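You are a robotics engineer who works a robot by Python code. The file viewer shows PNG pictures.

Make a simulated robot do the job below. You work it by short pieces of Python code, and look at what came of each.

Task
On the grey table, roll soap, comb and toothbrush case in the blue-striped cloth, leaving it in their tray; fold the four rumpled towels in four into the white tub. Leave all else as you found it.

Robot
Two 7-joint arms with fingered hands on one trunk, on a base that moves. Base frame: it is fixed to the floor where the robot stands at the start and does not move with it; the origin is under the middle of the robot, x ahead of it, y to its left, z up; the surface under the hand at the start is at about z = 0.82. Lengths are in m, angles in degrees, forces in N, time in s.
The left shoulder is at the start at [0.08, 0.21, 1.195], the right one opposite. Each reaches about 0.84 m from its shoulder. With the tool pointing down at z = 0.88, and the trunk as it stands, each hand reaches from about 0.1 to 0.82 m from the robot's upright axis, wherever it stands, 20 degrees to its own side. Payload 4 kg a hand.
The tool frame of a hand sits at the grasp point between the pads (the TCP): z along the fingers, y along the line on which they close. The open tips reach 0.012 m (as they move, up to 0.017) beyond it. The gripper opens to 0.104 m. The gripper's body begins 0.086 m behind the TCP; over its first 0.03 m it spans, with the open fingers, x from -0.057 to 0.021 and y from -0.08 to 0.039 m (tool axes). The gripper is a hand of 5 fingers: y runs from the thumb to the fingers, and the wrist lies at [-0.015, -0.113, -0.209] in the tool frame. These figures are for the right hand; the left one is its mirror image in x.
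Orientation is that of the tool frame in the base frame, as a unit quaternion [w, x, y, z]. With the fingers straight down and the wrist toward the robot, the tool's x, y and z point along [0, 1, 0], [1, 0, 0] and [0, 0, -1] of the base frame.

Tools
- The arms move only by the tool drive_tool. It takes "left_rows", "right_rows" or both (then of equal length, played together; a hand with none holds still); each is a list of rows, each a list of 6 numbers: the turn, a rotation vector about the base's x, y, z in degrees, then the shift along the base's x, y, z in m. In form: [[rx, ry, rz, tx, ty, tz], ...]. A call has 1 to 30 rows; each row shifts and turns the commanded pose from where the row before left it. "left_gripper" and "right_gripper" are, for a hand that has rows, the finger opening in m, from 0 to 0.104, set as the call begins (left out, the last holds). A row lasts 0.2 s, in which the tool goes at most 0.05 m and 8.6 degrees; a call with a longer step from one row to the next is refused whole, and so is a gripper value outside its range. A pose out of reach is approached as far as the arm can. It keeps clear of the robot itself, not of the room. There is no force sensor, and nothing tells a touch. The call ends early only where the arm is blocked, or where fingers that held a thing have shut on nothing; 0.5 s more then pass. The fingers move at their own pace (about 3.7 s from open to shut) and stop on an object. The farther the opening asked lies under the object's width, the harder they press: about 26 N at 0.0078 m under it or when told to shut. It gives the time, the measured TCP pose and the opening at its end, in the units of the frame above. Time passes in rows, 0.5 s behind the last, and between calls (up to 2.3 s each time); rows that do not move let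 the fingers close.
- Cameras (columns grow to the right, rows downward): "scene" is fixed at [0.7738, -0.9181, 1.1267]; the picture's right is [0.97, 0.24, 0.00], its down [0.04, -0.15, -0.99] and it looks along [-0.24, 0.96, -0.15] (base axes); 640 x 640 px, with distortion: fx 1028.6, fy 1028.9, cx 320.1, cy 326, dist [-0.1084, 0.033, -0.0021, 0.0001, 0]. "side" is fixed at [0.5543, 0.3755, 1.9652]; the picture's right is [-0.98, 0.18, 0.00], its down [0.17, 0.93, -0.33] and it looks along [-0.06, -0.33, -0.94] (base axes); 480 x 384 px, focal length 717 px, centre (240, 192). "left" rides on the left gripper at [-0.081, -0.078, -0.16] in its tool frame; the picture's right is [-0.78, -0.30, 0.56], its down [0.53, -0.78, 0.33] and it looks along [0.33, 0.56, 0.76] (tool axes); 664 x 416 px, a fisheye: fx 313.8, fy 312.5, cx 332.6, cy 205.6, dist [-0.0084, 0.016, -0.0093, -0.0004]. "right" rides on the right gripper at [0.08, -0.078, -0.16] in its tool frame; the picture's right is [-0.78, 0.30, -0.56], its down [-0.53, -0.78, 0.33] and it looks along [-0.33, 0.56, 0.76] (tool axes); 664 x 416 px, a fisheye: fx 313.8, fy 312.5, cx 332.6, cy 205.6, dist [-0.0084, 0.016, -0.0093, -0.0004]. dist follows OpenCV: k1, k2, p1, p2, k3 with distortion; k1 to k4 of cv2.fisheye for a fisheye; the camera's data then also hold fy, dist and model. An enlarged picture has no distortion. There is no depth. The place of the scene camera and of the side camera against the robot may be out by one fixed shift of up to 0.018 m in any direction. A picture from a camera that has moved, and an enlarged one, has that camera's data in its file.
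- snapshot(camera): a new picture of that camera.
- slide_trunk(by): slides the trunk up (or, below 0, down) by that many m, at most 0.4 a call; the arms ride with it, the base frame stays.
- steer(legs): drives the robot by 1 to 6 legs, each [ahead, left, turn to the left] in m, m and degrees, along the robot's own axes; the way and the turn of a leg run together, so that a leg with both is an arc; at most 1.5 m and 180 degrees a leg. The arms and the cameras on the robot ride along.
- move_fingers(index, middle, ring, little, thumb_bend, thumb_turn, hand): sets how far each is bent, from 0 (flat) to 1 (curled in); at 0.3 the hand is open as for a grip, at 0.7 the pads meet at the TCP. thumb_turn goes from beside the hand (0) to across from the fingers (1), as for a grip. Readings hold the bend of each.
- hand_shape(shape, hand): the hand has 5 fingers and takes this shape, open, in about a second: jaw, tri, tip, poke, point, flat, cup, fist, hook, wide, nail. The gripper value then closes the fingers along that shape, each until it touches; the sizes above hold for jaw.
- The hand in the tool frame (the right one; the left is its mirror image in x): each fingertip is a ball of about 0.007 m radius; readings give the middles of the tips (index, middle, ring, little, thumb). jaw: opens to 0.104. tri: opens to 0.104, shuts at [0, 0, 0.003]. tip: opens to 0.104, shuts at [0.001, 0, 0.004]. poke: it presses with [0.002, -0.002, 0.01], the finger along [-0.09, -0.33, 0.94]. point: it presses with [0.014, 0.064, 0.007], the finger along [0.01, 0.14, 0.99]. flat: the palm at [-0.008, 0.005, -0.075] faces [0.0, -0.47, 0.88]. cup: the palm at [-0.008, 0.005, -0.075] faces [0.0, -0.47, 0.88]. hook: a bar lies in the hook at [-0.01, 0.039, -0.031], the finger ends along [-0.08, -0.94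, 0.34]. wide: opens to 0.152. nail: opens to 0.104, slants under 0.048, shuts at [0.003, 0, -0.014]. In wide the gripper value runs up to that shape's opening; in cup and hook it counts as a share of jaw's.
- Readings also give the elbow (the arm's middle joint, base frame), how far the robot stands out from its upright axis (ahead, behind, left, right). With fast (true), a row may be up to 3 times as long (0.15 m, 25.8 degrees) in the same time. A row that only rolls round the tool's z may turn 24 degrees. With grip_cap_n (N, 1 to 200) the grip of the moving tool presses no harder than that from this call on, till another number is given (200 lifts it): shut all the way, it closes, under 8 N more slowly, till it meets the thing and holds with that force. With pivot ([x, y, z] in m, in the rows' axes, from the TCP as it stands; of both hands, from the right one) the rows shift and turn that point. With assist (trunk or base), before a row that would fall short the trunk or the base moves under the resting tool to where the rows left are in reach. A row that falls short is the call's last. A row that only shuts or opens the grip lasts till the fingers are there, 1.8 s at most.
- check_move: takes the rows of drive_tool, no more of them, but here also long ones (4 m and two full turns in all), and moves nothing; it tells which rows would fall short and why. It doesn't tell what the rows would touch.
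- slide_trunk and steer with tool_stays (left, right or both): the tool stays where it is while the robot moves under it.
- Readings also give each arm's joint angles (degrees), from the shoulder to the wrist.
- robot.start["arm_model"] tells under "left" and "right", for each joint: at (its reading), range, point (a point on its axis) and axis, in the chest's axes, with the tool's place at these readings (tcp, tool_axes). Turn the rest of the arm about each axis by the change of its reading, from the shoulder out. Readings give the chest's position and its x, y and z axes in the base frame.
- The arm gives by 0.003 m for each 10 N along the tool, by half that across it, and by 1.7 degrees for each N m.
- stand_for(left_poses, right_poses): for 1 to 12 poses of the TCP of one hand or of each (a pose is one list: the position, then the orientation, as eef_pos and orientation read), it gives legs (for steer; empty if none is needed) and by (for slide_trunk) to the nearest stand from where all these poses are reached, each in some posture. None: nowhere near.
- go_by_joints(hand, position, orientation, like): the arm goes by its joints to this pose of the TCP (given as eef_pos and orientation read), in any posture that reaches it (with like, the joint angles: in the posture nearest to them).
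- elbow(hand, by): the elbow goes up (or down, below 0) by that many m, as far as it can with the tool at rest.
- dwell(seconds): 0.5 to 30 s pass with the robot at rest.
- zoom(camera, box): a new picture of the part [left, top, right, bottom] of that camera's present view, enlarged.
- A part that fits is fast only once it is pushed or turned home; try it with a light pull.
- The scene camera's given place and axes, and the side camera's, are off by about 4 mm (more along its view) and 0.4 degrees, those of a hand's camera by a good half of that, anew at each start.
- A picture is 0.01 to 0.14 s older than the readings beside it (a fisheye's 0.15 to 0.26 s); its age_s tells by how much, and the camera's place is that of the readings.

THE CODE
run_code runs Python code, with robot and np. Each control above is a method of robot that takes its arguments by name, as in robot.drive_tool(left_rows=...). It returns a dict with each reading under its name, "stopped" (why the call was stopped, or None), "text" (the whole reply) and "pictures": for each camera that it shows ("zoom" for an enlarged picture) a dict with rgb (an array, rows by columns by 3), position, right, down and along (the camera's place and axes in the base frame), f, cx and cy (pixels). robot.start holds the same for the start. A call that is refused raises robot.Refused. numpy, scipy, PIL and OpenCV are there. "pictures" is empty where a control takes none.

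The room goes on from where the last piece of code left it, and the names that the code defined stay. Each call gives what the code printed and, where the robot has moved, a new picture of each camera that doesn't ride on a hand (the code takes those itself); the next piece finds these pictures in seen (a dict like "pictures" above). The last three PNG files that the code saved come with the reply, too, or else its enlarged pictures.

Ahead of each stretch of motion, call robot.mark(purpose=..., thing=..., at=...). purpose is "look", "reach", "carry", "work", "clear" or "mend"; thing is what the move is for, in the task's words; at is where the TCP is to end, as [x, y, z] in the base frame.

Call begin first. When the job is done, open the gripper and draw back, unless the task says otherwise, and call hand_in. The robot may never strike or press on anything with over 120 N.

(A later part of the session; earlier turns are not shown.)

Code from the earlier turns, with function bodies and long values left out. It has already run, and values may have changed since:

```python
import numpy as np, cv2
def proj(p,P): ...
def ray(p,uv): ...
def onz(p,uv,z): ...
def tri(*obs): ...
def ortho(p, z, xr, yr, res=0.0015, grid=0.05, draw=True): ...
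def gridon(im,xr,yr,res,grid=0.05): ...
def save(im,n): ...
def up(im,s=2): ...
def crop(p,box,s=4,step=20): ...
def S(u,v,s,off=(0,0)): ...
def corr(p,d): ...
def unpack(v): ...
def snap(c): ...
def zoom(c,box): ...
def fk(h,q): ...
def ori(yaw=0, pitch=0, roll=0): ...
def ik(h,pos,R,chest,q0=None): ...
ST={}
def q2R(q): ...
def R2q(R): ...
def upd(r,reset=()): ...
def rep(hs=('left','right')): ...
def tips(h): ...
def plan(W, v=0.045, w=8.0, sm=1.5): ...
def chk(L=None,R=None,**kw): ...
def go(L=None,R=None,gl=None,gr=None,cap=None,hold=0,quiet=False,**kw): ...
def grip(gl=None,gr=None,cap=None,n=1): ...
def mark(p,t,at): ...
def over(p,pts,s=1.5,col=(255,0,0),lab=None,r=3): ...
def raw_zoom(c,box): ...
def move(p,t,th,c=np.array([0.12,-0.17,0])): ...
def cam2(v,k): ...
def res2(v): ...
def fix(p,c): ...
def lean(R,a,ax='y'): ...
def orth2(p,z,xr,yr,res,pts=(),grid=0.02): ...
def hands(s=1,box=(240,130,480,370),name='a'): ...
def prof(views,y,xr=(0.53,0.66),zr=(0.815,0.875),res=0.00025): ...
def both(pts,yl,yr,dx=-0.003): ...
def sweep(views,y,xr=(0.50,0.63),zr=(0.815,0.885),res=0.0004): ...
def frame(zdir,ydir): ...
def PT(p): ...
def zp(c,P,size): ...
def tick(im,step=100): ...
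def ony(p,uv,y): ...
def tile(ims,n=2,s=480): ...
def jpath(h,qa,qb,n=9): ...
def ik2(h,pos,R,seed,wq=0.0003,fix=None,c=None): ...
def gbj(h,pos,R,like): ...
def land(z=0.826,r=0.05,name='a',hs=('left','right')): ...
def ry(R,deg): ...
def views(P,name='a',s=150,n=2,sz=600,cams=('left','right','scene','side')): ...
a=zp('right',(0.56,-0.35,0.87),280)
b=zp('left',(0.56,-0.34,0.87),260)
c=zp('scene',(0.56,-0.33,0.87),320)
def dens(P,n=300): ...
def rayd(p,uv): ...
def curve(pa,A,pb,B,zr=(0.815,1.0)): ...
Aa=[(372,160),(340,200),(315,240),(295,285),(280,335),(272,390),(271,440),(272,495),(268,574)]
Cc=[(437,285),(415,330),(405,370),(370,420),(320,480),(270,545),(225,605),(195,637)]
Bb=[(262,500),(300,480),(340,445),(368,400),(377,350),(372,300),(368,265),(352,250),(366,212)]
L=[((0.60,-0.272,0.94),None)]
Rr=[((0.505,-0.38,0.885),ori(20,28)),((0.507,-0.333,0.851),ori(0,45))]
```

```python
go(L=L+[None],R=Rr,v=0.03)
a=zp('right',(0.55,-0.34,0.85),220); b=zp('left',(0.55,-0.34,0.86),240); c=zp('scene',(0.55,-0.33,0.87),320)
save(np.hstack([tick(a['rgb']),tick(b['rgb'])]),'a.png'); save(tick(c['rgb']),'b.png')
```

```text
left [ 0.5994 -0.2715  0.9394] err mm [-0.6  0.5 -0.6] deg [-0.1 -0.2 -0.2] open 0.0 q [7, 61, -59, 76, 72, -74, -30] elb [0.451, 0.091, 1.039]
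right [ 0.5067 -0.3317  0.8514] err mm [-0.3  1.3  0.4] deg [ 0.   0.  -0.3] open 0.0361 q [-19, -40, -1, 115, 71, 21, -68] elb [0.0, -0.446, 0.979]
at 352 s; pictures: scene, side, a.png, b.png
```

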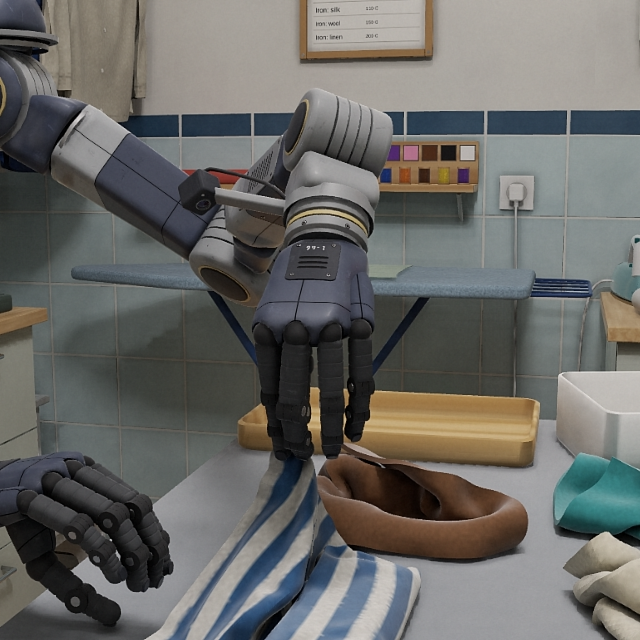

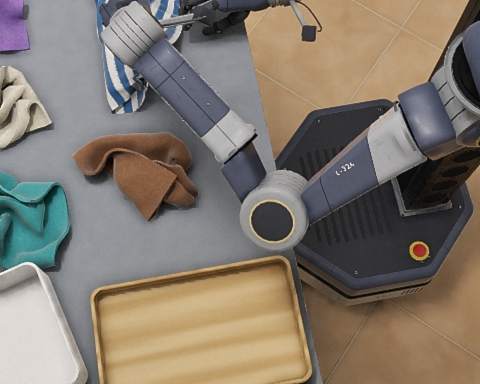

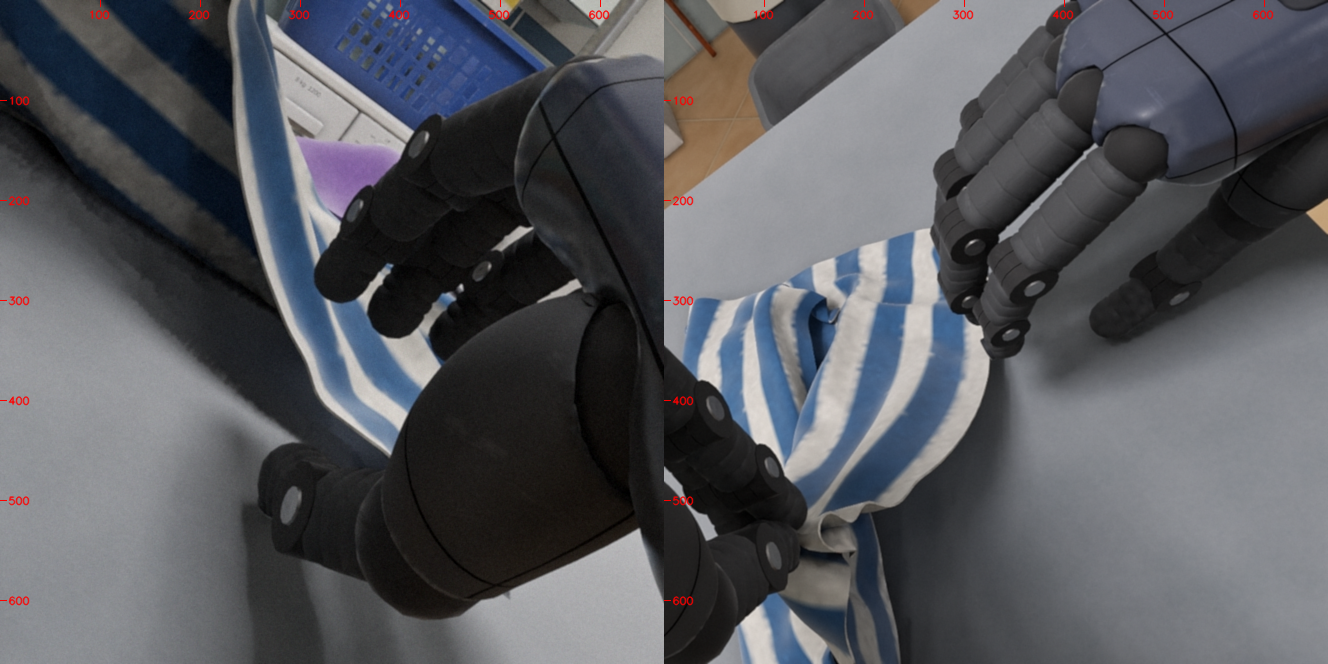

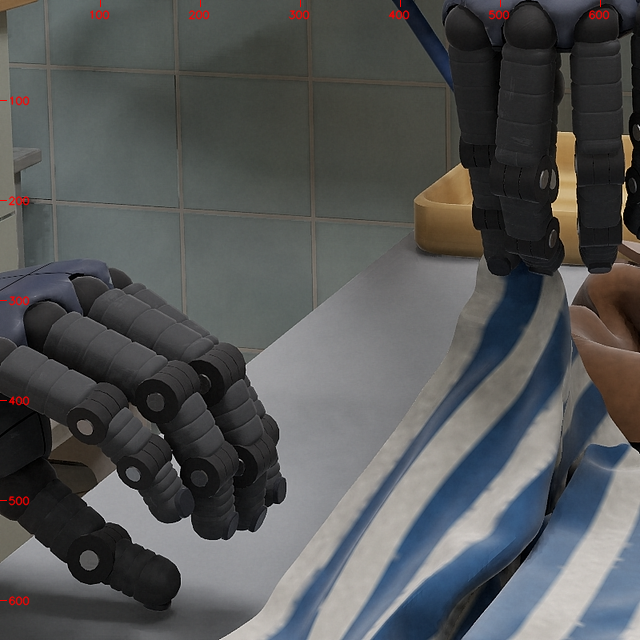

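```python
Aa=[(233,50),(234,120),(243,190),(258,255),(280,315),(305,365),(320,402),(355,428),(388,455)]
Cc=[(478,265),(460,320),(440,370),(400,420),(350,485),(300,550),(262,612),(225,638)]
Bb=[(215,505),(255,482),(295,440),(320,390),(325,350),(305,300)]
curve(a,Aa,c,Cc,zr=(0.818,0.915)); print(); curve(a,Aa,b,Bb,zr=(0.818,0.915));
```

```text
(233, 50) [ 0.5706 -0.2767  0.8904] 0.5
(234, 120) [ 0.5605 -0.2864  0.8763] 1.1
(243, 190) [ 0.5518 -0.2976  0.8637] 1.0
(258, 255) [ 0.5444 -0.3094  0.853 ] 0.6
(280, 315) [ 0.5381 -0.3221  0.8443] 0.9
(305, 365) [ 0.5353 -0.3352  0.837 ] 0.6
(320, 402) [ 0.5328 -0.3441  0.8311] 0.8
(355, 428) [ 0.5298 -0.3555  0.8309] 1.0
(388, 455) [ 0.5273 -0.3671  0.8299] 10.5

(233, 50) [ 0.5849 -0.2783  0.8892] 2.4
(234, 120) [ 0.5701 -0.2879  0.8749] 0.7
(243, 190) [ 0.5595 -0.2993  0.862 ] 0.5
(258, 255) [ 0.5522 -0.3116  0.8508] 0.8
(280, 315) [ 0.5447 -0.3244  0.8421] 0.6
(305, 365) [ 0.5399 -0.3371  0.8353] 0.5
(320, 402) [ 0.5376 -0.3463  0.8292] 0.5
(355, 428) [ 0.5363 -0.359   0.8282] 0.3
(388, 455) [ 0.5353 -0.372   0.8265] 0.5
at 352 s; pictures: none, as the robot has not moved
```

```python
Rr=[((0.536,-0.318,0.854),ori(0,50)),((0.577,-0.318,0.854),None),((0.570,-0.345,0.854),None),((0.565,-0.364,0.854),None)]
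go(R=Rr,v=[0.015,0.015,0.009,0.009],gr=0.042,sm=0.8)
print(tips('right').round(4))
a=zp('right',(0.55,-0.36,0.84),200); b=zp('left',(0.55,-0.36,0.85),200); c=zp('scene',(0.55,-0.33,0.87),320)
save(np.hstack([tick(a['rgb']),tick(b['rgb'])]),'a.png')
```

```text
right [ 0.5642 -0.3624  0.8542] err mm [-0.8  1.6  0.2] deg [-0.1  0.2 -0.1] open 0.0409 q [-26, -31, 12, 108, 63, 16, -54] elb [0.041, -0.448, 0.948]
[[ 0.5851 -0.3571  0.8735]
 [ 0.5854 -0.3728  0.873 ]
 [ 0.5828 -0.3904  0.8758]
 [ 0.5747 -0.4057  0.8859]
 [ 0.548  -0.3624  0.8296]]
at 355 s; pictures: scene, side, a.png
```

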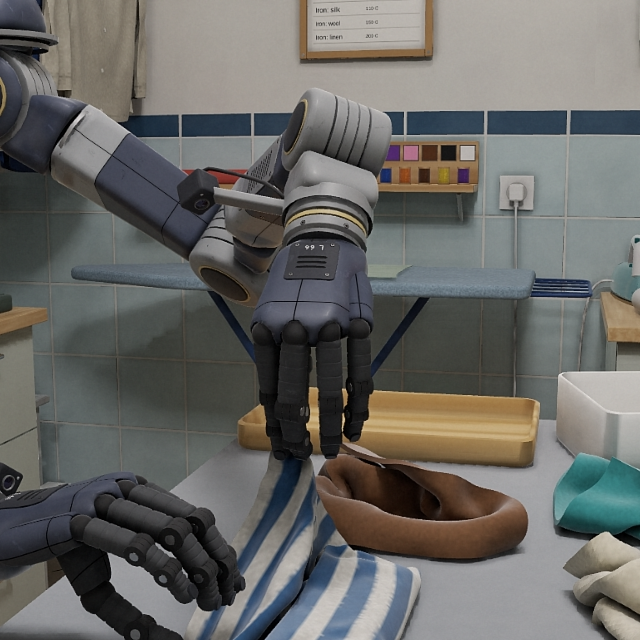

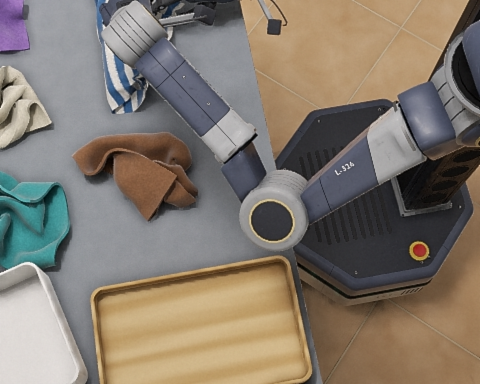

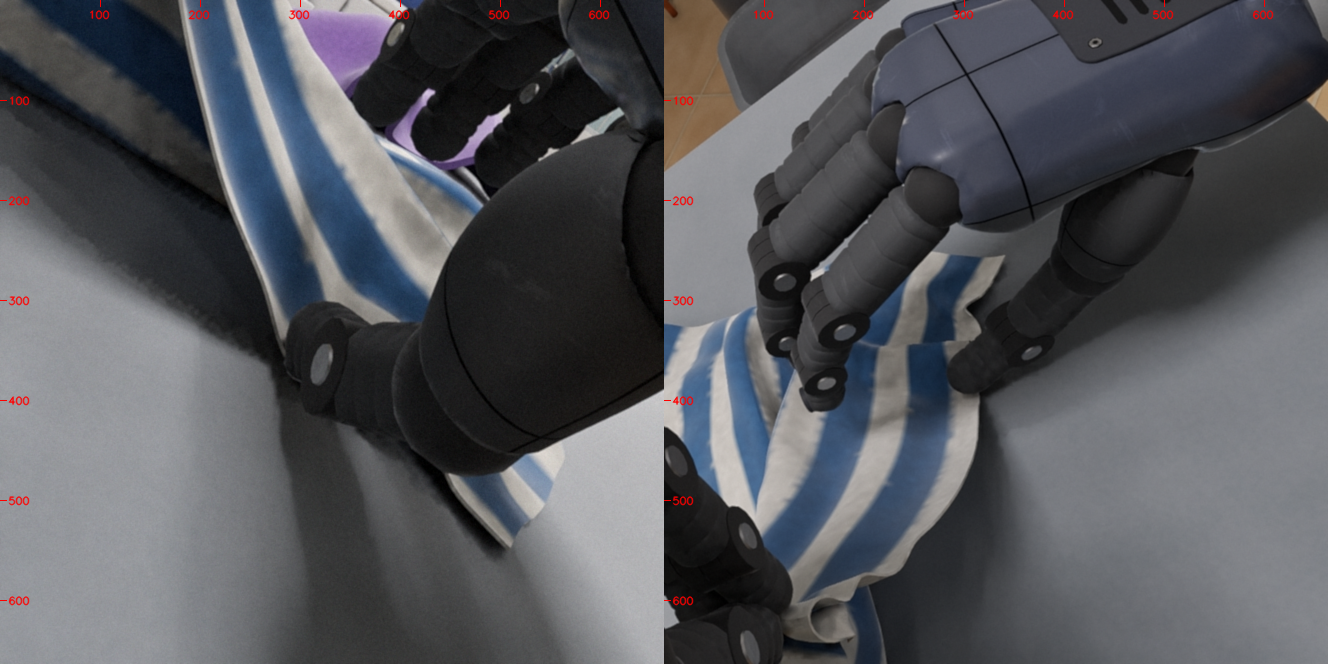

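```python
mark('mend','blue-striped cloth',[0.585,-0.315,0.854])
go(R=[((0.555,-0.362,0.860),None),((0.535,-0.345,0.858),None),((0.538,-0.314,0.854),None)],v=0.015,sm=0.8)
a=zp('right',(0.55,-0.33,0.85),220); b=zp('left',(0.55,-0.33,0.86),240); c=zp('scene',(0.55,-0.33,0.87),320)
save(np.hstack([tick(a['rgb']),tick(b['rgb'])]),'a.png'); save(tick(c['rgb']),'b.png')
```

```text
right [ 0.5376 -0.3123  0.8547] err mm [-0.4  1.7  0.7] deg [-0.1  0.1 -0.2] open 0.0409 q [-20, -33, -3, 110, 66, 25, -64] elb [0.029, -0.441, 0.954]
at 357 s; pictures: scene, side, a.png, b.png
```

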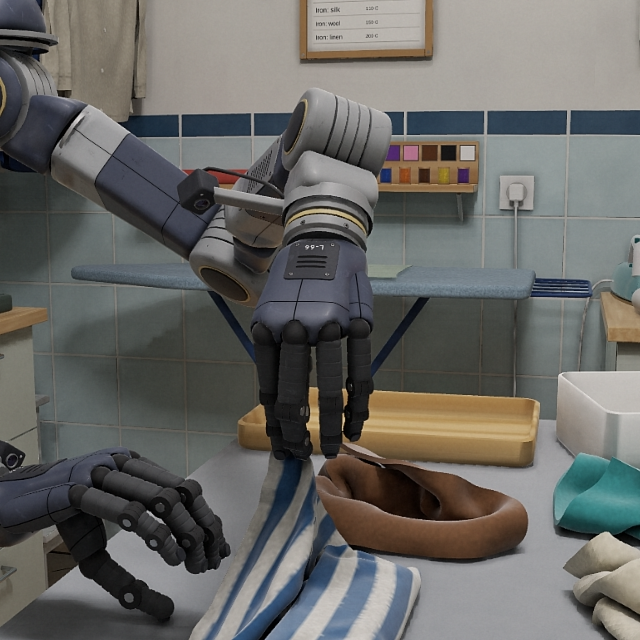

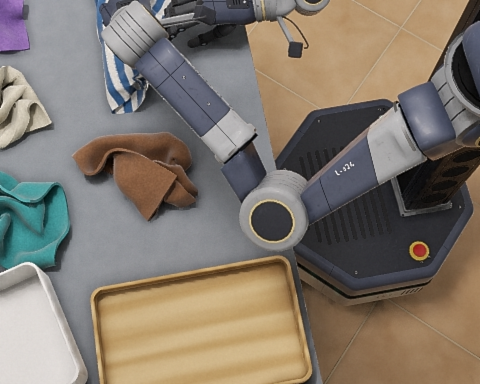

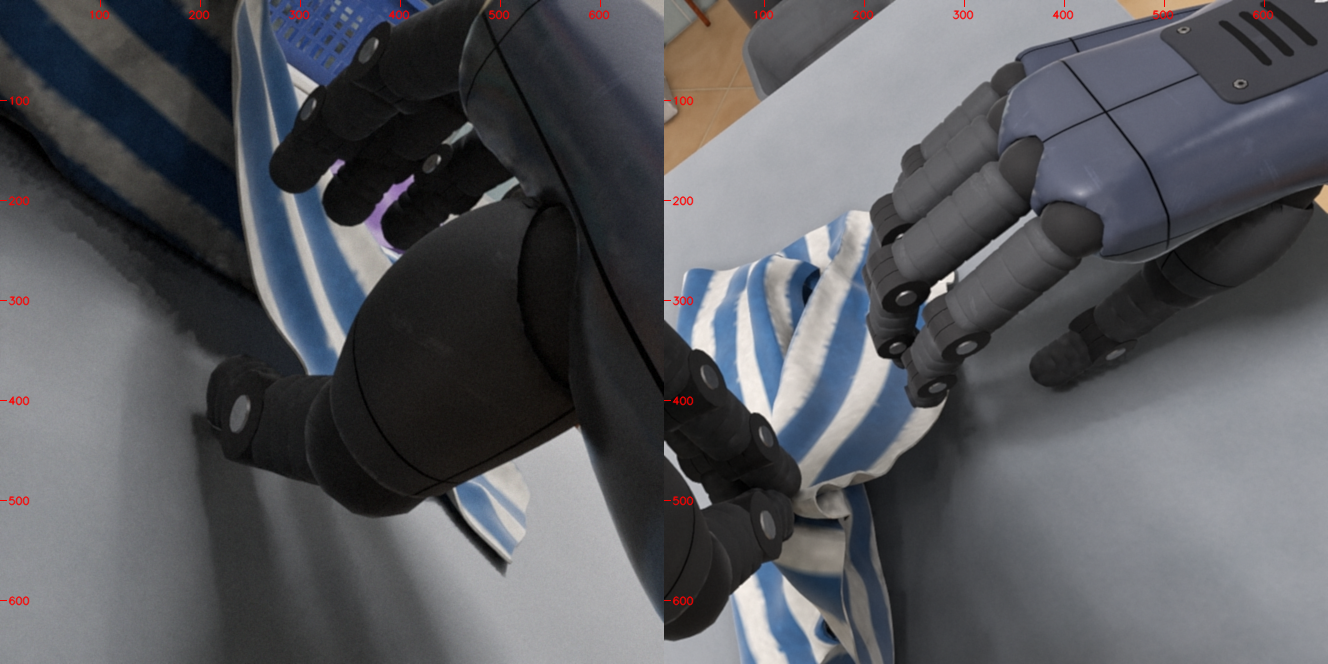

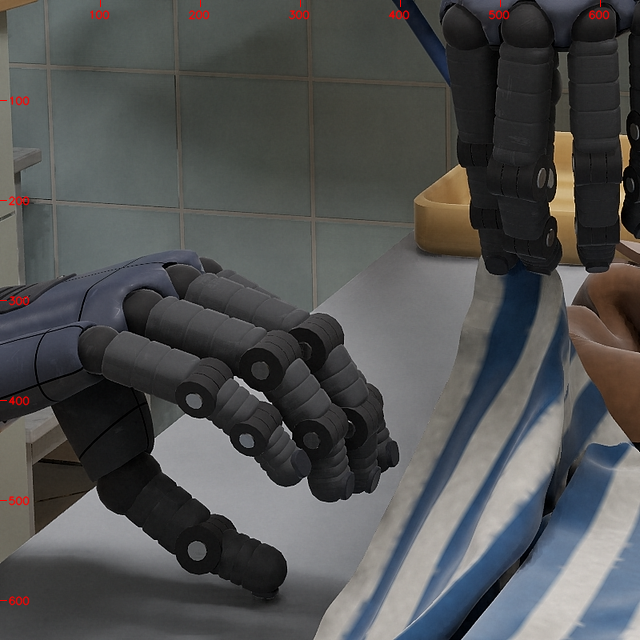

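```python
Aa=[(236,20),(234,100),(238,180),(247,245),(260,297),(285,342),(305,372)]
Cc=[(478,265),(462,330),(452,375),(428,425),(400,485),(370,545),(340,595),(315,638)]
Bb=[(205,487),(235,460),(262,430),(280,400),(290,370)]
E=curve(a,Aa,c,Cc,zr=(0.818,0.915)); print(); curve(a,Aa,b,Bb,zr=(0.818,0.915)); print()
# far side of first blue stripe
curve(a,[(262,60),(268,130),(283,220),(300,285),(325,335)],c,[(540,275),(515,345),(478,410),(440,485),(400,570),(378,638)],zr=(0.818,0.915));
```

```text
(236, 20) [ 0.5752 -0.2734  0.8938] 5.1
(234, 100) [ 0.5703 -0.2842  0.8766] 2.1
(238, 180) [ 0.5658 -0.2965  0.8601] 1.7
(247, 245) [ 0.5608 -0.3074  0.8477] 0.5
(260, 297) [ 0.5572 -0.3176  0.8384] 1.1
(285, 342) [ 0.5543 -0.3299  0.8321] 0.5
(305, 372) [ 0.5532 -0.3395  0.828 ] 0.7

(236, 20) [ 0.5861 -0.2755  0.8936] 3.1
(234, 100) [ 0.5793 -0.2865  0.8756] 1.4
(238, 180) [ 0.5721 -0.2985  0.8588] 0.3
(247, 245) [ 0.5664 -0.3096  0.8462] 0.8
(260, 297) [ 0.5618 -0.3197  0.837 ] 0.3
(285, 342) [ 0.5557 -0.3307  0.8316] 0.4
(305, 372) [ 0.5544 -0.3403  0.8275] 16.0

(262, 60) [ 0.5903 -0.2891  0.8885] 5.2
(268, 130) [ 0.5857 -0.3014  0.8732] 0.6
(283, 220) [ 0.5798 -0.3192  0.8545] 1.4
(300, 285) [ 0.5759 -0.334   0.8416] 0.4
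(325, 335) [ 0.5759 -0.3505  0.8323] 0.2
at 357 s; pictures: none, as the robot has not moved
```

```python
L=[((0.60,-0.272,0.94),None),((0.565,-0.266,0.905),None),((0.527,-0.262,0.855),None)]
Rr=[((0.525,-0.37,0.885),ori(15,35)),((0.53,-0.41,0.895),ori(55,12)),((0.53,-0.40,0.865),ori(88,2))]
chk(L=L,R=Rr,v=0.03)
```

```text
15 rows: every row is in reach
left fingertips at the last pose, as now bent (base frame): [[0.52, -0.26, 0.851], [0.534, -0.258, 0.851], [0.553, -0.258, 0.854], [0.568, -0.26, 0.867], [0.526, -0.252, 0.853]]
right fingertips at the last pose, as now bent (base frame): [[0.524, -0.37, 0.862], [0.541, -0.371, 0.862], [0.558, -0.371, 0.866], [0.573, -0.37, 0.879], [0.528, -0.428, 0.861]]
at 357 s; pictures: scene, side
```

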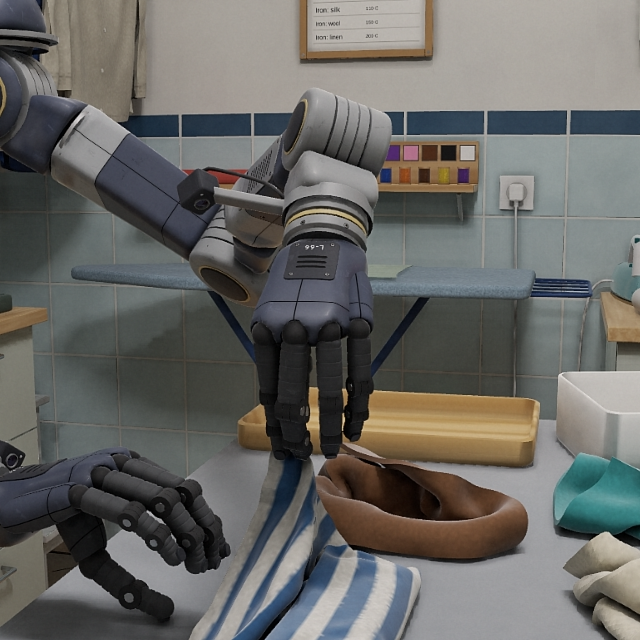

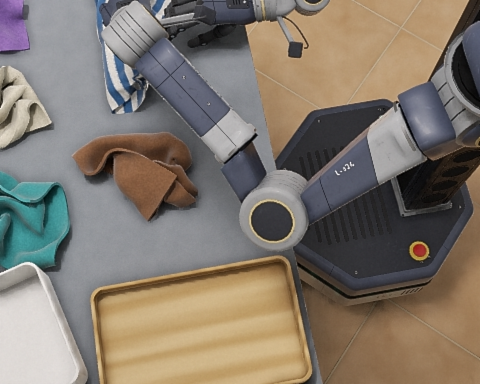

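```python
mark('mend','blue-striped cloth',[0.53,-0.40,0.83])
go(L=L,R=Rr,v=0.03,gr=0.058)
land(r=0.075,z=0.823,hs=('right',))
save(zp('left',(0.53,-0.38,0.83),170)['rgb'],'b.png')
```

```text
left [ 0.5261 -0.2618  0.855 ] err mm [-0.9  0.2 -0. ] deg [-0.1 -0.2 -0.2] open 0.0 q [16, 45, -70, 89, 60, -67, -27] elb [0.393, 0.118, 0.977]
right [ 0.5293 -0.3989  0.8653] err mm [-0.7  1.1  0.3] deg [-0.   0.1  0.1] open 0.0566 q [45, 28, -30, 92, 59, -116, -79] elb [0.281, -0.475, 0.922]
at 360 s; pictures: scene, side, a.png, b.png
```

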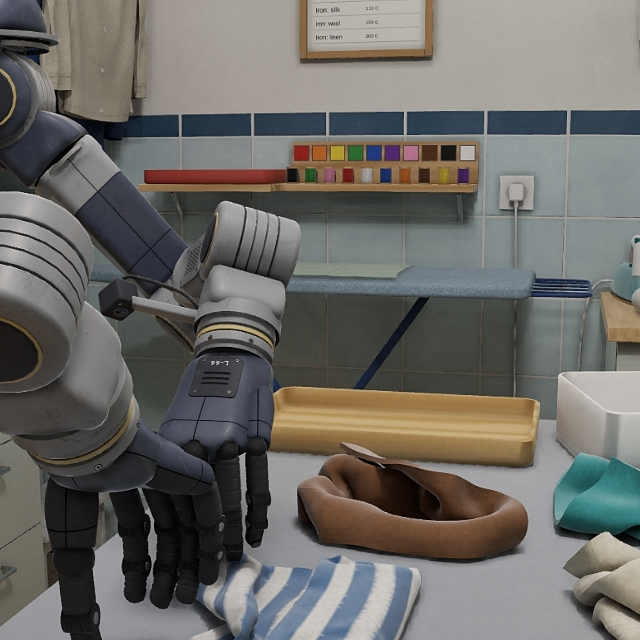

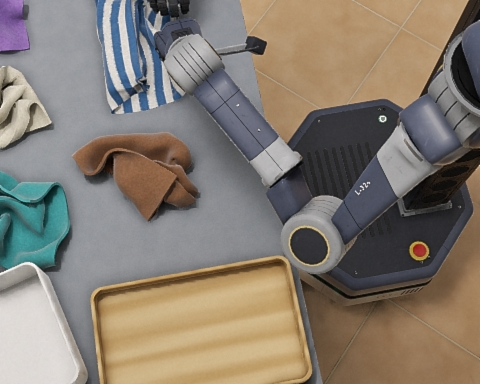

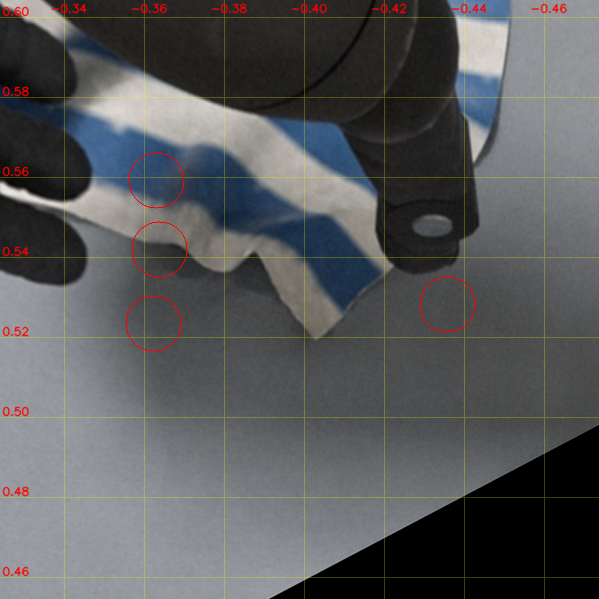

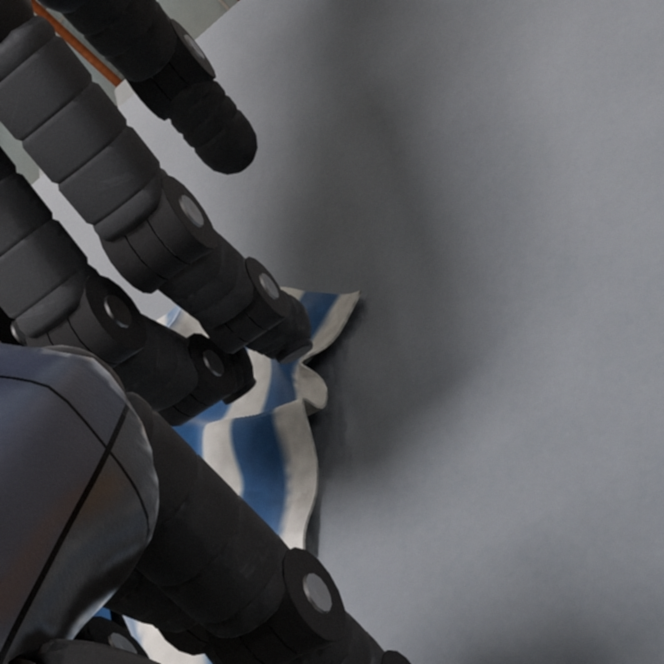

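```python
go(L=[((0.53,-0.254,0.853),None),None],R=[((0.556,-0.376,0.85),ori(65,2)),((0.556,-0.376,0.8312),None)],v=0.014,sm=0.5)
print(tips('right').round(4))
go(R=[((0.557,-0.373,0.831),None)],v=0.0005,gr=0.022,cap=22)
print(tips('right').round(4))
save(tile([zp('left',(0.555,-0.375,0.83),120)['rgb'],zoom('right',(224,170,384,330))['rgb']],2,640),'a.png')
```

```text
left [ 0.5285 -0.2536  0.8529] err mm [-1.5  0.4 -0.1] deg [-0.1 -0.2 -0.2] open 0.0 q [18, 44, -71, 89, 61, -68, -29] elb [0.389, 0.123, 0.975]
right [ 0.5552 -0.3747  0.8329] err mm [-0.8  1.3  1.7] deg [-0.1  0.   0. ] open 0.0563 q [47, 20, -34, 96, 50, -98, -64] elb [0.249, -0.448, 0.906]
[[ 0.564  -0.3388  0.8309]
 [ 0.5805 -0.3473  0.8301]
 [ 0.5967 -0.3533  0.8351]
 [ 0.6105 -0.3568  0.8473]
 [ 0.5398 -0.4083  0.8292]]
right [ 0.5562 -0.3715  0.8325] err mm [-0.8  1.5  1.5] deg [-0.1  0.   0. ] open 0.0076 q [46, 20, -34, 96, 50, -98, -64] elb [0.25, -0.448, 0.906]
[[ 0.5544 -0.3621  0.8285]
 [ 0.5693 -0.369   0.8301]
 [ 0.5833 -0.3806  0.8323]
 [ 0.5964 -0.3854  0.8447]
 [ 0.5512 -0.3831  0.8302]]
at 364 s; pictures: scene, side, a.png
```

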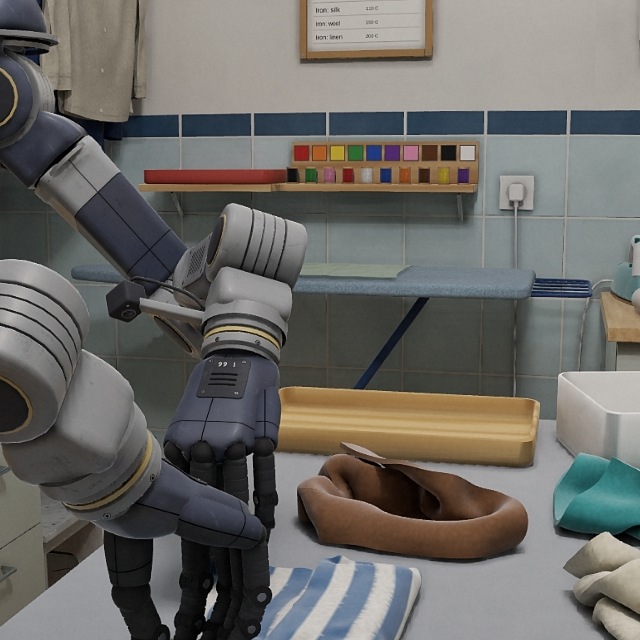

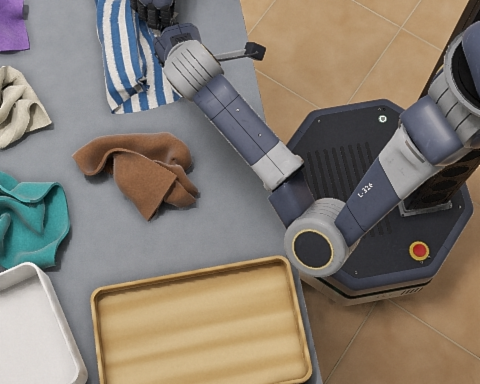

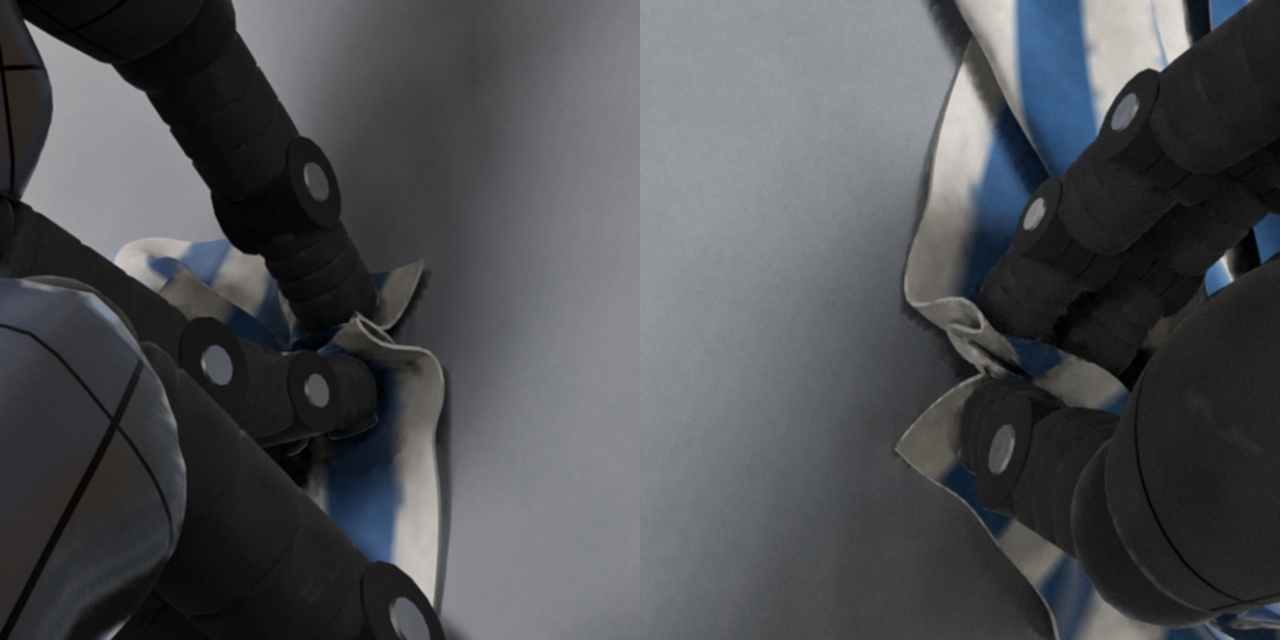

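```python
grip(gr=0,cap=22,n=1)
mark('work','blue-striped cloth',[0.69,-0.40,0.84])
go(L=[((0.535,-0.256,0.875),None)],R=[((0.548,-0.385,0.875),ori(72,2))],v=0.012)
pl_=np.array(ST['left_eef_pos']); pr_=np.array(ST['right_eef_pos'])
save(tile([zp('left',pr_-[0,0,0.02],170)['rgb'],zoom('right',(164,110,444,390))['rgb']],2,600),'a.png')
```

```text
right [ 0.556  -0.3716  0.8318] err mm [-1.   1.4  0.8] deg [0.  0.1 0. ] open 0.0031 q [46, 20, -34, 96, 50, -98, -64] elb [0.25, -0.447, 0.906]
left [ 0.5345 -0.2556  0.8745] err mm [-0.5  0.4 -0.5] deg [-0.1 -0.2 -0.2] open 0.0 q [16, 47, -68, 90, 62, -70, -27] elb [0.401, 0.12, 0.985]
right [ 0.5477 -0.3831  0.8755] err mm [-0.3  1.9  0.5] deg [ 0.2 -0.1 -0.1] open 0.0 q [46, 26, -32, 98, 56, -107, -64] elb [0.272, -0.47, 0.918]
at 367 s; pictures: scene, side, a.png
```

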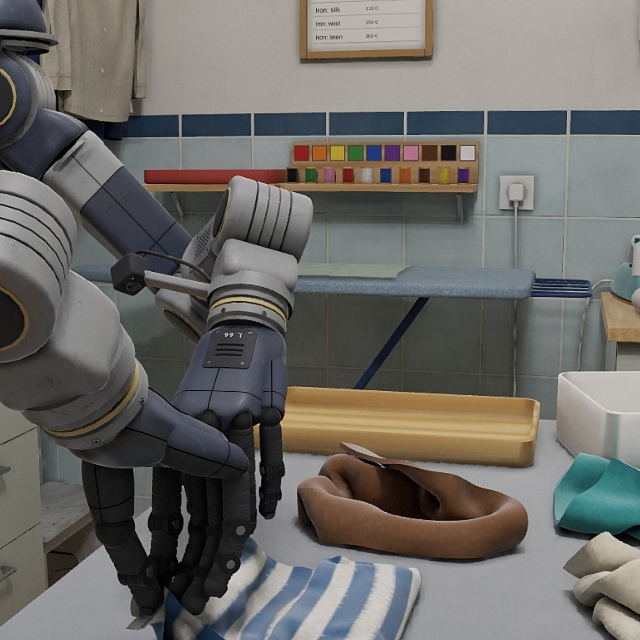

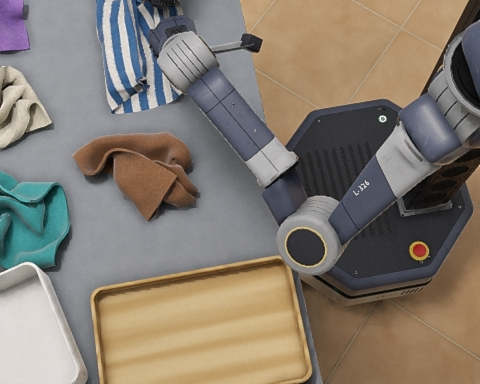

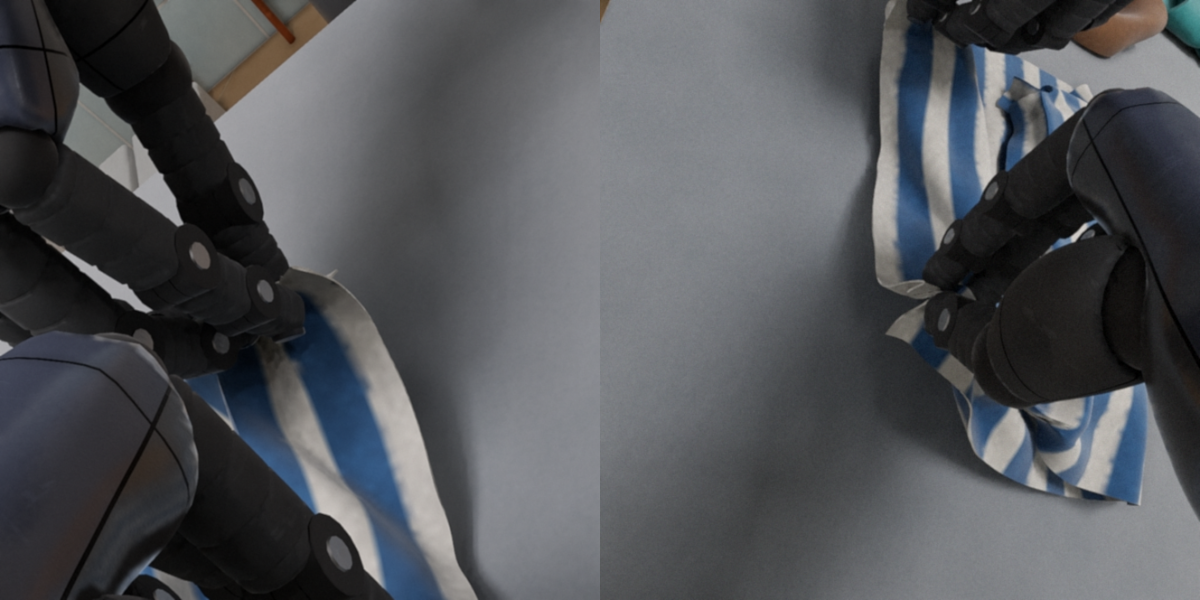

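```python
RL=ori(-80,2.5); RR=ori(74,2)
L=[((0.562,-0.262,0.905),None),((0.60,-0.265,0.926),RL),((0.64,-0.266,0.926),ry(RL,4)),((0.672,-0.266,0.903),ry(RL,8)),((0.686,-0.266,0.872),ry(RL,10))]
Rr=[((0.567,-0.391,0.90),None),((0.602,-0.394,0.918),RR),((0.638,-0.395,0.918),ry(RR,4)),((0.668,-0.395,0.898),ry(RR,8)),((0.681,-0.395,0.872),ry(RR,10))]
chk(L=L,R=Rr,v=0.022)
```

```text
11 rows: every row is in reach
left fingertips at the last pose, as now bent (base frame): [[0.679, -0.265, 0.869], [0.692, -0.262, 0.867], [0.711, -0.26, 0.867], [0.728, -0.26, 0.876], [0.684, -0.256, 0.87]]
right fingertips at the last pose, as now bent (base frame): [[0.678, -0.387, 0.868], [0.691, -0.394, 0.867], [0.707, -0.401, 0.867], [0.724, -0.405, 0.877], [0.679, -0.4, 0.87]]
at 367 s; pictures: scene, side
```

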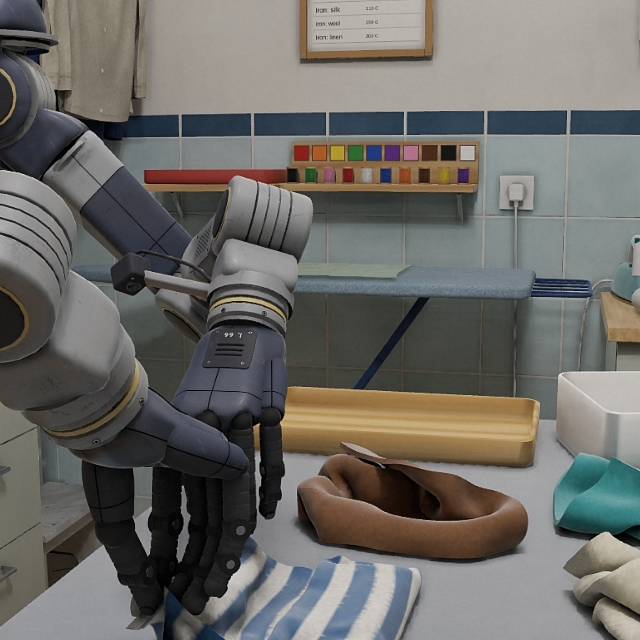

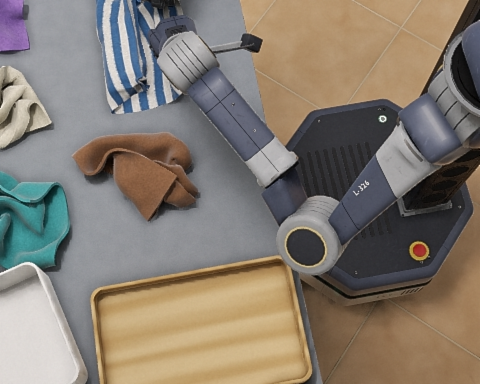

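```python
go(L=L,R=Rr,v=0.022)
pl=snap('left'); pr=snap('right')
save(tile([zp('left',(0.65,-0.31,0.845),300)['rgb'],zp('right',(0.65,-0.35,0.845),300)['rgb']],2,664),'a.png')
save(np.hstack([orth2(pl,0.845,(0.56,0.74),(-0.48,-0.18),0.0005),orth2(pr,0.845,(0.56,0.74),(-0.48,-0.18),0.0005)]),'b.png')
```

```text
left [ 0.6858 -0.2664  0.8715] err mm [-0.2 -0.4 -0.5] deg [-0.1  0.   0. ] open 0.0 q [-5, 66, -52, 36, 81, -71, -49] elb [0.468, 0.034, 1.061]
right [ 0.681  -0.3935  0.8719] err mm [-0.   1.5 -0.1] deg [ 0.1 -0.3  0.1] open 0.0 q [28, 55, -30, 50, 62, -99, -69] elb [0.402, -0.496, 1.008]
at 370 s; pictures: scene, side, a.png, b.png
```

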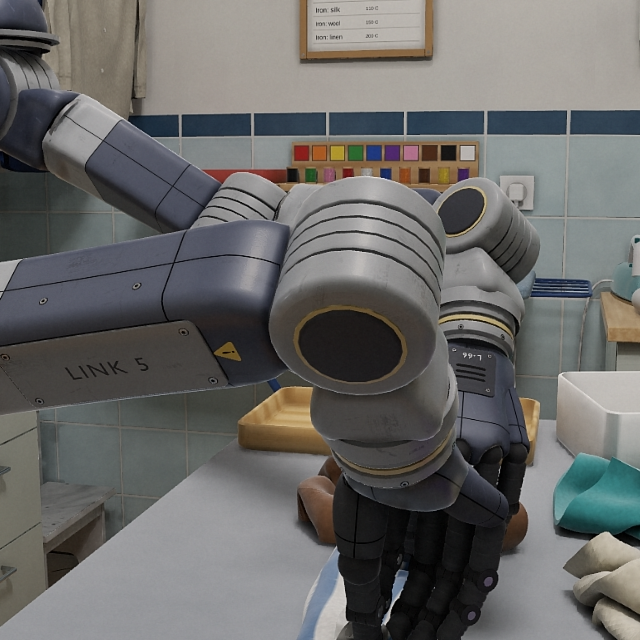

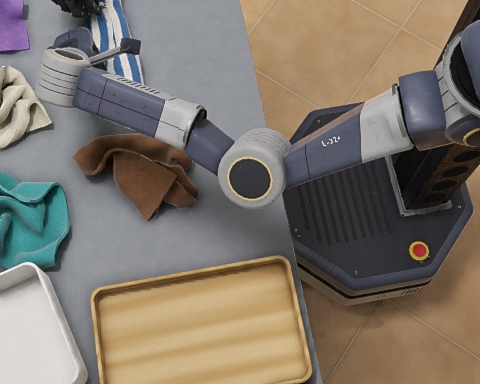

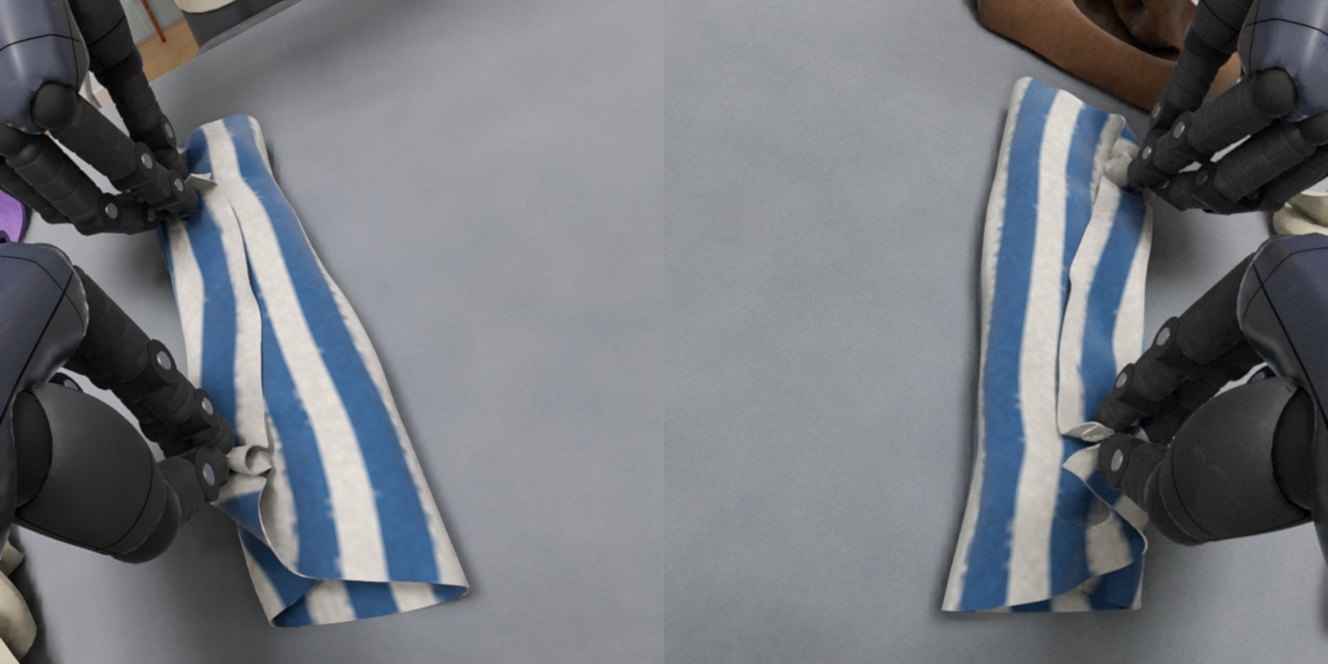

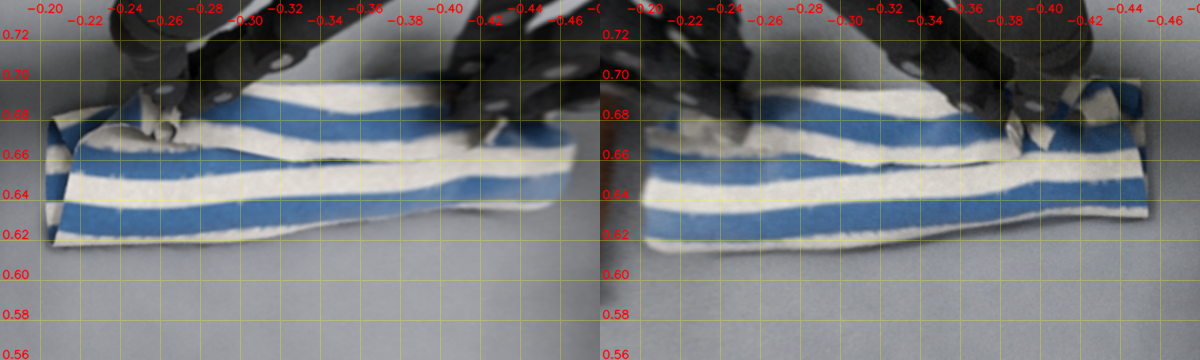

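```python
go(L=[((0.698,-0.266,0.866),None)],R=[((0.684,-0.395,0.868),None)],v=0.006)
mark('clear','blue-striped cloth',[0.70,-0.26,0.91])
grip(gl=0.024,gr=0.024,n=1)
go(L=[((0.703,-0.262,0.885),None),((0.69,-0.255,0.915),ori(-72,2))],R=[((0.689,-0.398,0.887),None),((0.68,-0.415,0.915),ori(70,2))],v=0.015,hold=4)
pl=snap('left'); pr=snap('right')
save(tile([zp('left',(0.66,-0.31,0.845),280)['rgb'],zp('right',(0.66,-0.35,0.845),280)['rgb']],2,664),'a.png')
save(np.hstack([orth2(pl,0.845,(0.58,0.76),(-0.48,-0.18),0.0005),orth2(pr,0.845,(0.58,0.76),(-0.48,-0.18),0.0005)]),'b.png')
```

```text
left [ 0.6975 -0.2655  0.8658] err mm [-0.5  0.5 -0.2] deg [-0.1 -0.1  0. ] open 0.0 q [-8, 68, -51, 30, 82, -71, -53] elb [0.471, 0.023, 1.068]
right [ 0.6841 -0.3943  0.868 ] err mm [ 0.1  0.7 -0. ] deg [ 0.1 -0.5  0.1] open 0.0 q [28, 55, -30, 49, 62, -98, -70] elb [0.404, -0.495, 1.009]
left [ 0.6975 -0.2655  0.8657] err mm [-0.5  0.5 -0.3] deg [-0.1  0.   0. ] open 0.0218 q [-8, 68, -51, 30, 82, -71, -53] elb [0.471, 0.023, 1.068]
right [ 0.6841 -0.3944  0.8679] err mm [ 0.1  0.6 -0.1] deg [ 0.1 -0.5  0.1] open 0.0252 q [28, 55, -30, 49, 62, -98, -70] elb [0.404, -0.495, 1.009]
left [ 0.6887 -0.2548  0.9148] err mm [-1.3  0.2 -0.2] deg [-0.3  0.1 -0.2] open 0.0218 q [4, 64, -59, 59, 71, -66, -31] elb [0.462, 0.08, 1.055]
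right [ 0.6795 -0.4139  0.9154] err mm [-0.5  1.1  0.4] deg [-0.   0.1  0.1] open 0.0252 q [35, 52, -30, 66, 63, -98, -66] elb [0.378, -0.513, 0.995]
at 375 s; pictures: scene, side, a.png, b.png
```

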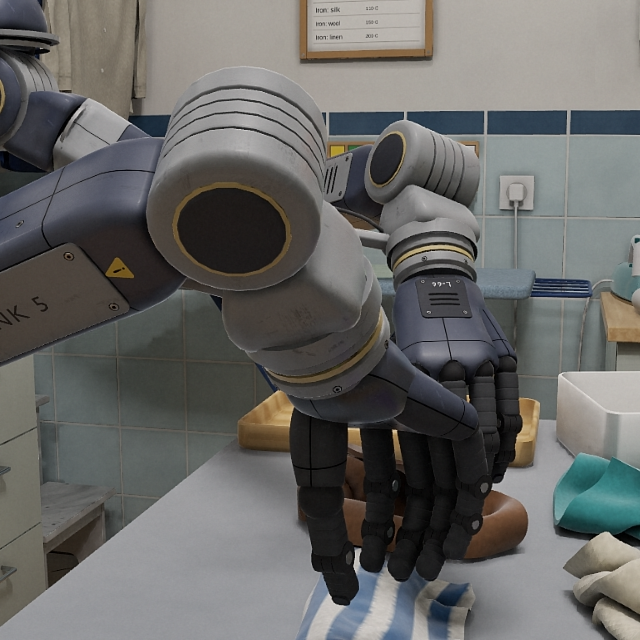

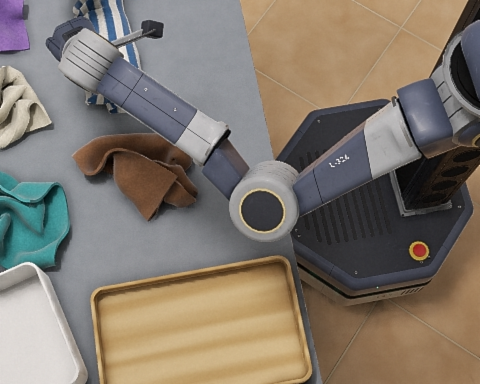

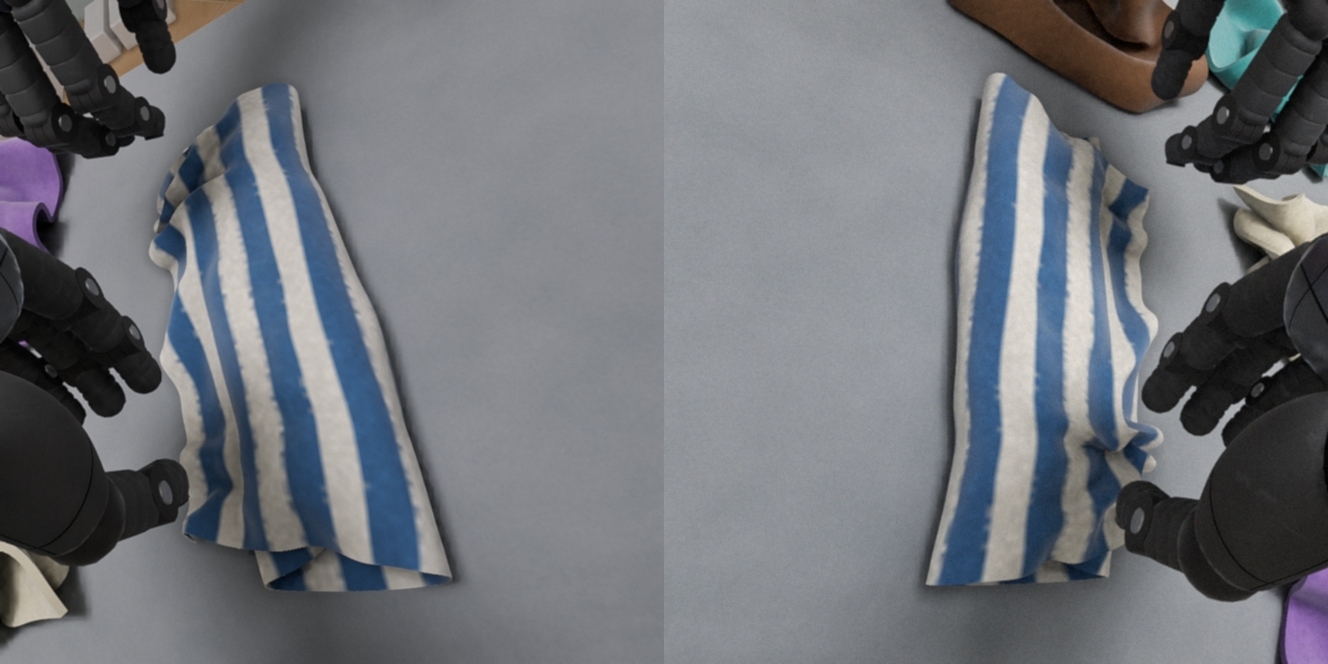

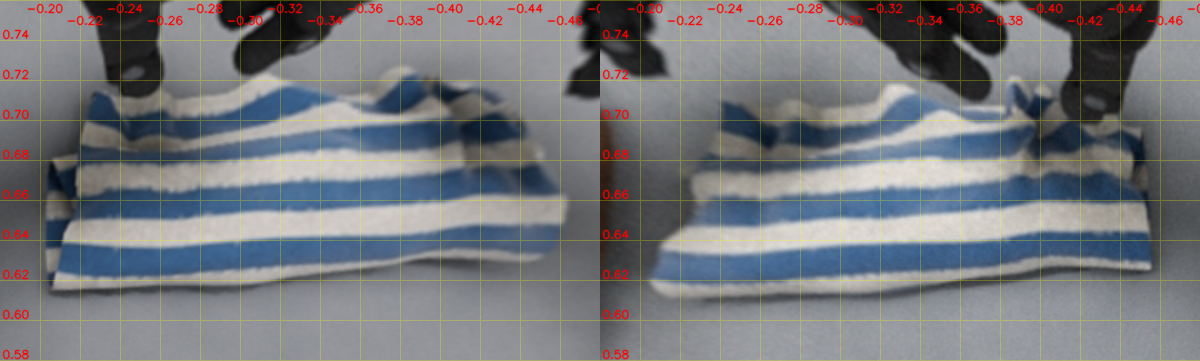

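```python
mark('reach','blue-striped cloth roll',[0.657,-0.33,0.837])
L=[((0.675,-0.28,0.925),ori(-40,1)),((0.657,-0.33,0.91),ori(3,1)),((0.657,-0.33,0.885),ori(3,1))]
Rr=[((0.65,-0.50,0.93),ori(70,8)),((0.64,-0.55,0.93),ori(72,22)),None]
chk(L=L,R=Rr)
go(L=L,R=Rr,gl=0.092,gr=0.05)
pr=zp('right',(0.655,-0.38,0.84),170)
save(pr['rgb'],'b.png')
land(z=0.84,r=0.14,hs=('left',))
ps=zp('side',(0.655,-0.33,0.84),190); save(orth2(ps,0.84,(0.58,0.74),(-0.46,-0.18),0.0003),'c.png')
```

```text
12 rows: every row is in reach
left fingertips at the last pose, as now bent (base frame): [[0.676, -0.335, 0.881], [0.675, -0.318, 0.881], [0.675, -0.302, 0.885], [0.676, -0.287, 0.897], [0.636, -0.33, 0.881]]
right fingertips at the last pose, as now bent (base frame): [[0.64, -0.528, 0.933], [0.656, -0.534, 0.933], [0.672, -0.539, 0.936], [0.684, -0.547, 0.949], [0.634, -0.565, 0.92]]
left [ 0.6557 -0.3294  0.8844] err mm [-1.3  0.6 -0.6] deg [0.1 0.  0. ] open 0.0927 q [-20, 64, -64, 58, 18, -85, 74] elb [0.453, -0.033, 1.052]
right [ 0.6396 -0.5491  0.9295] err mm [-0.4  0.9 -0.5] deg [-0.2 -0.1 -0.2] open 0.0484 q [49, 56, -18, 45, 76, -110, -90] elb [0.352, -0.561, 1.013]
at 378 s; pictures: scene, side, b.png, a.png, c.png
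```

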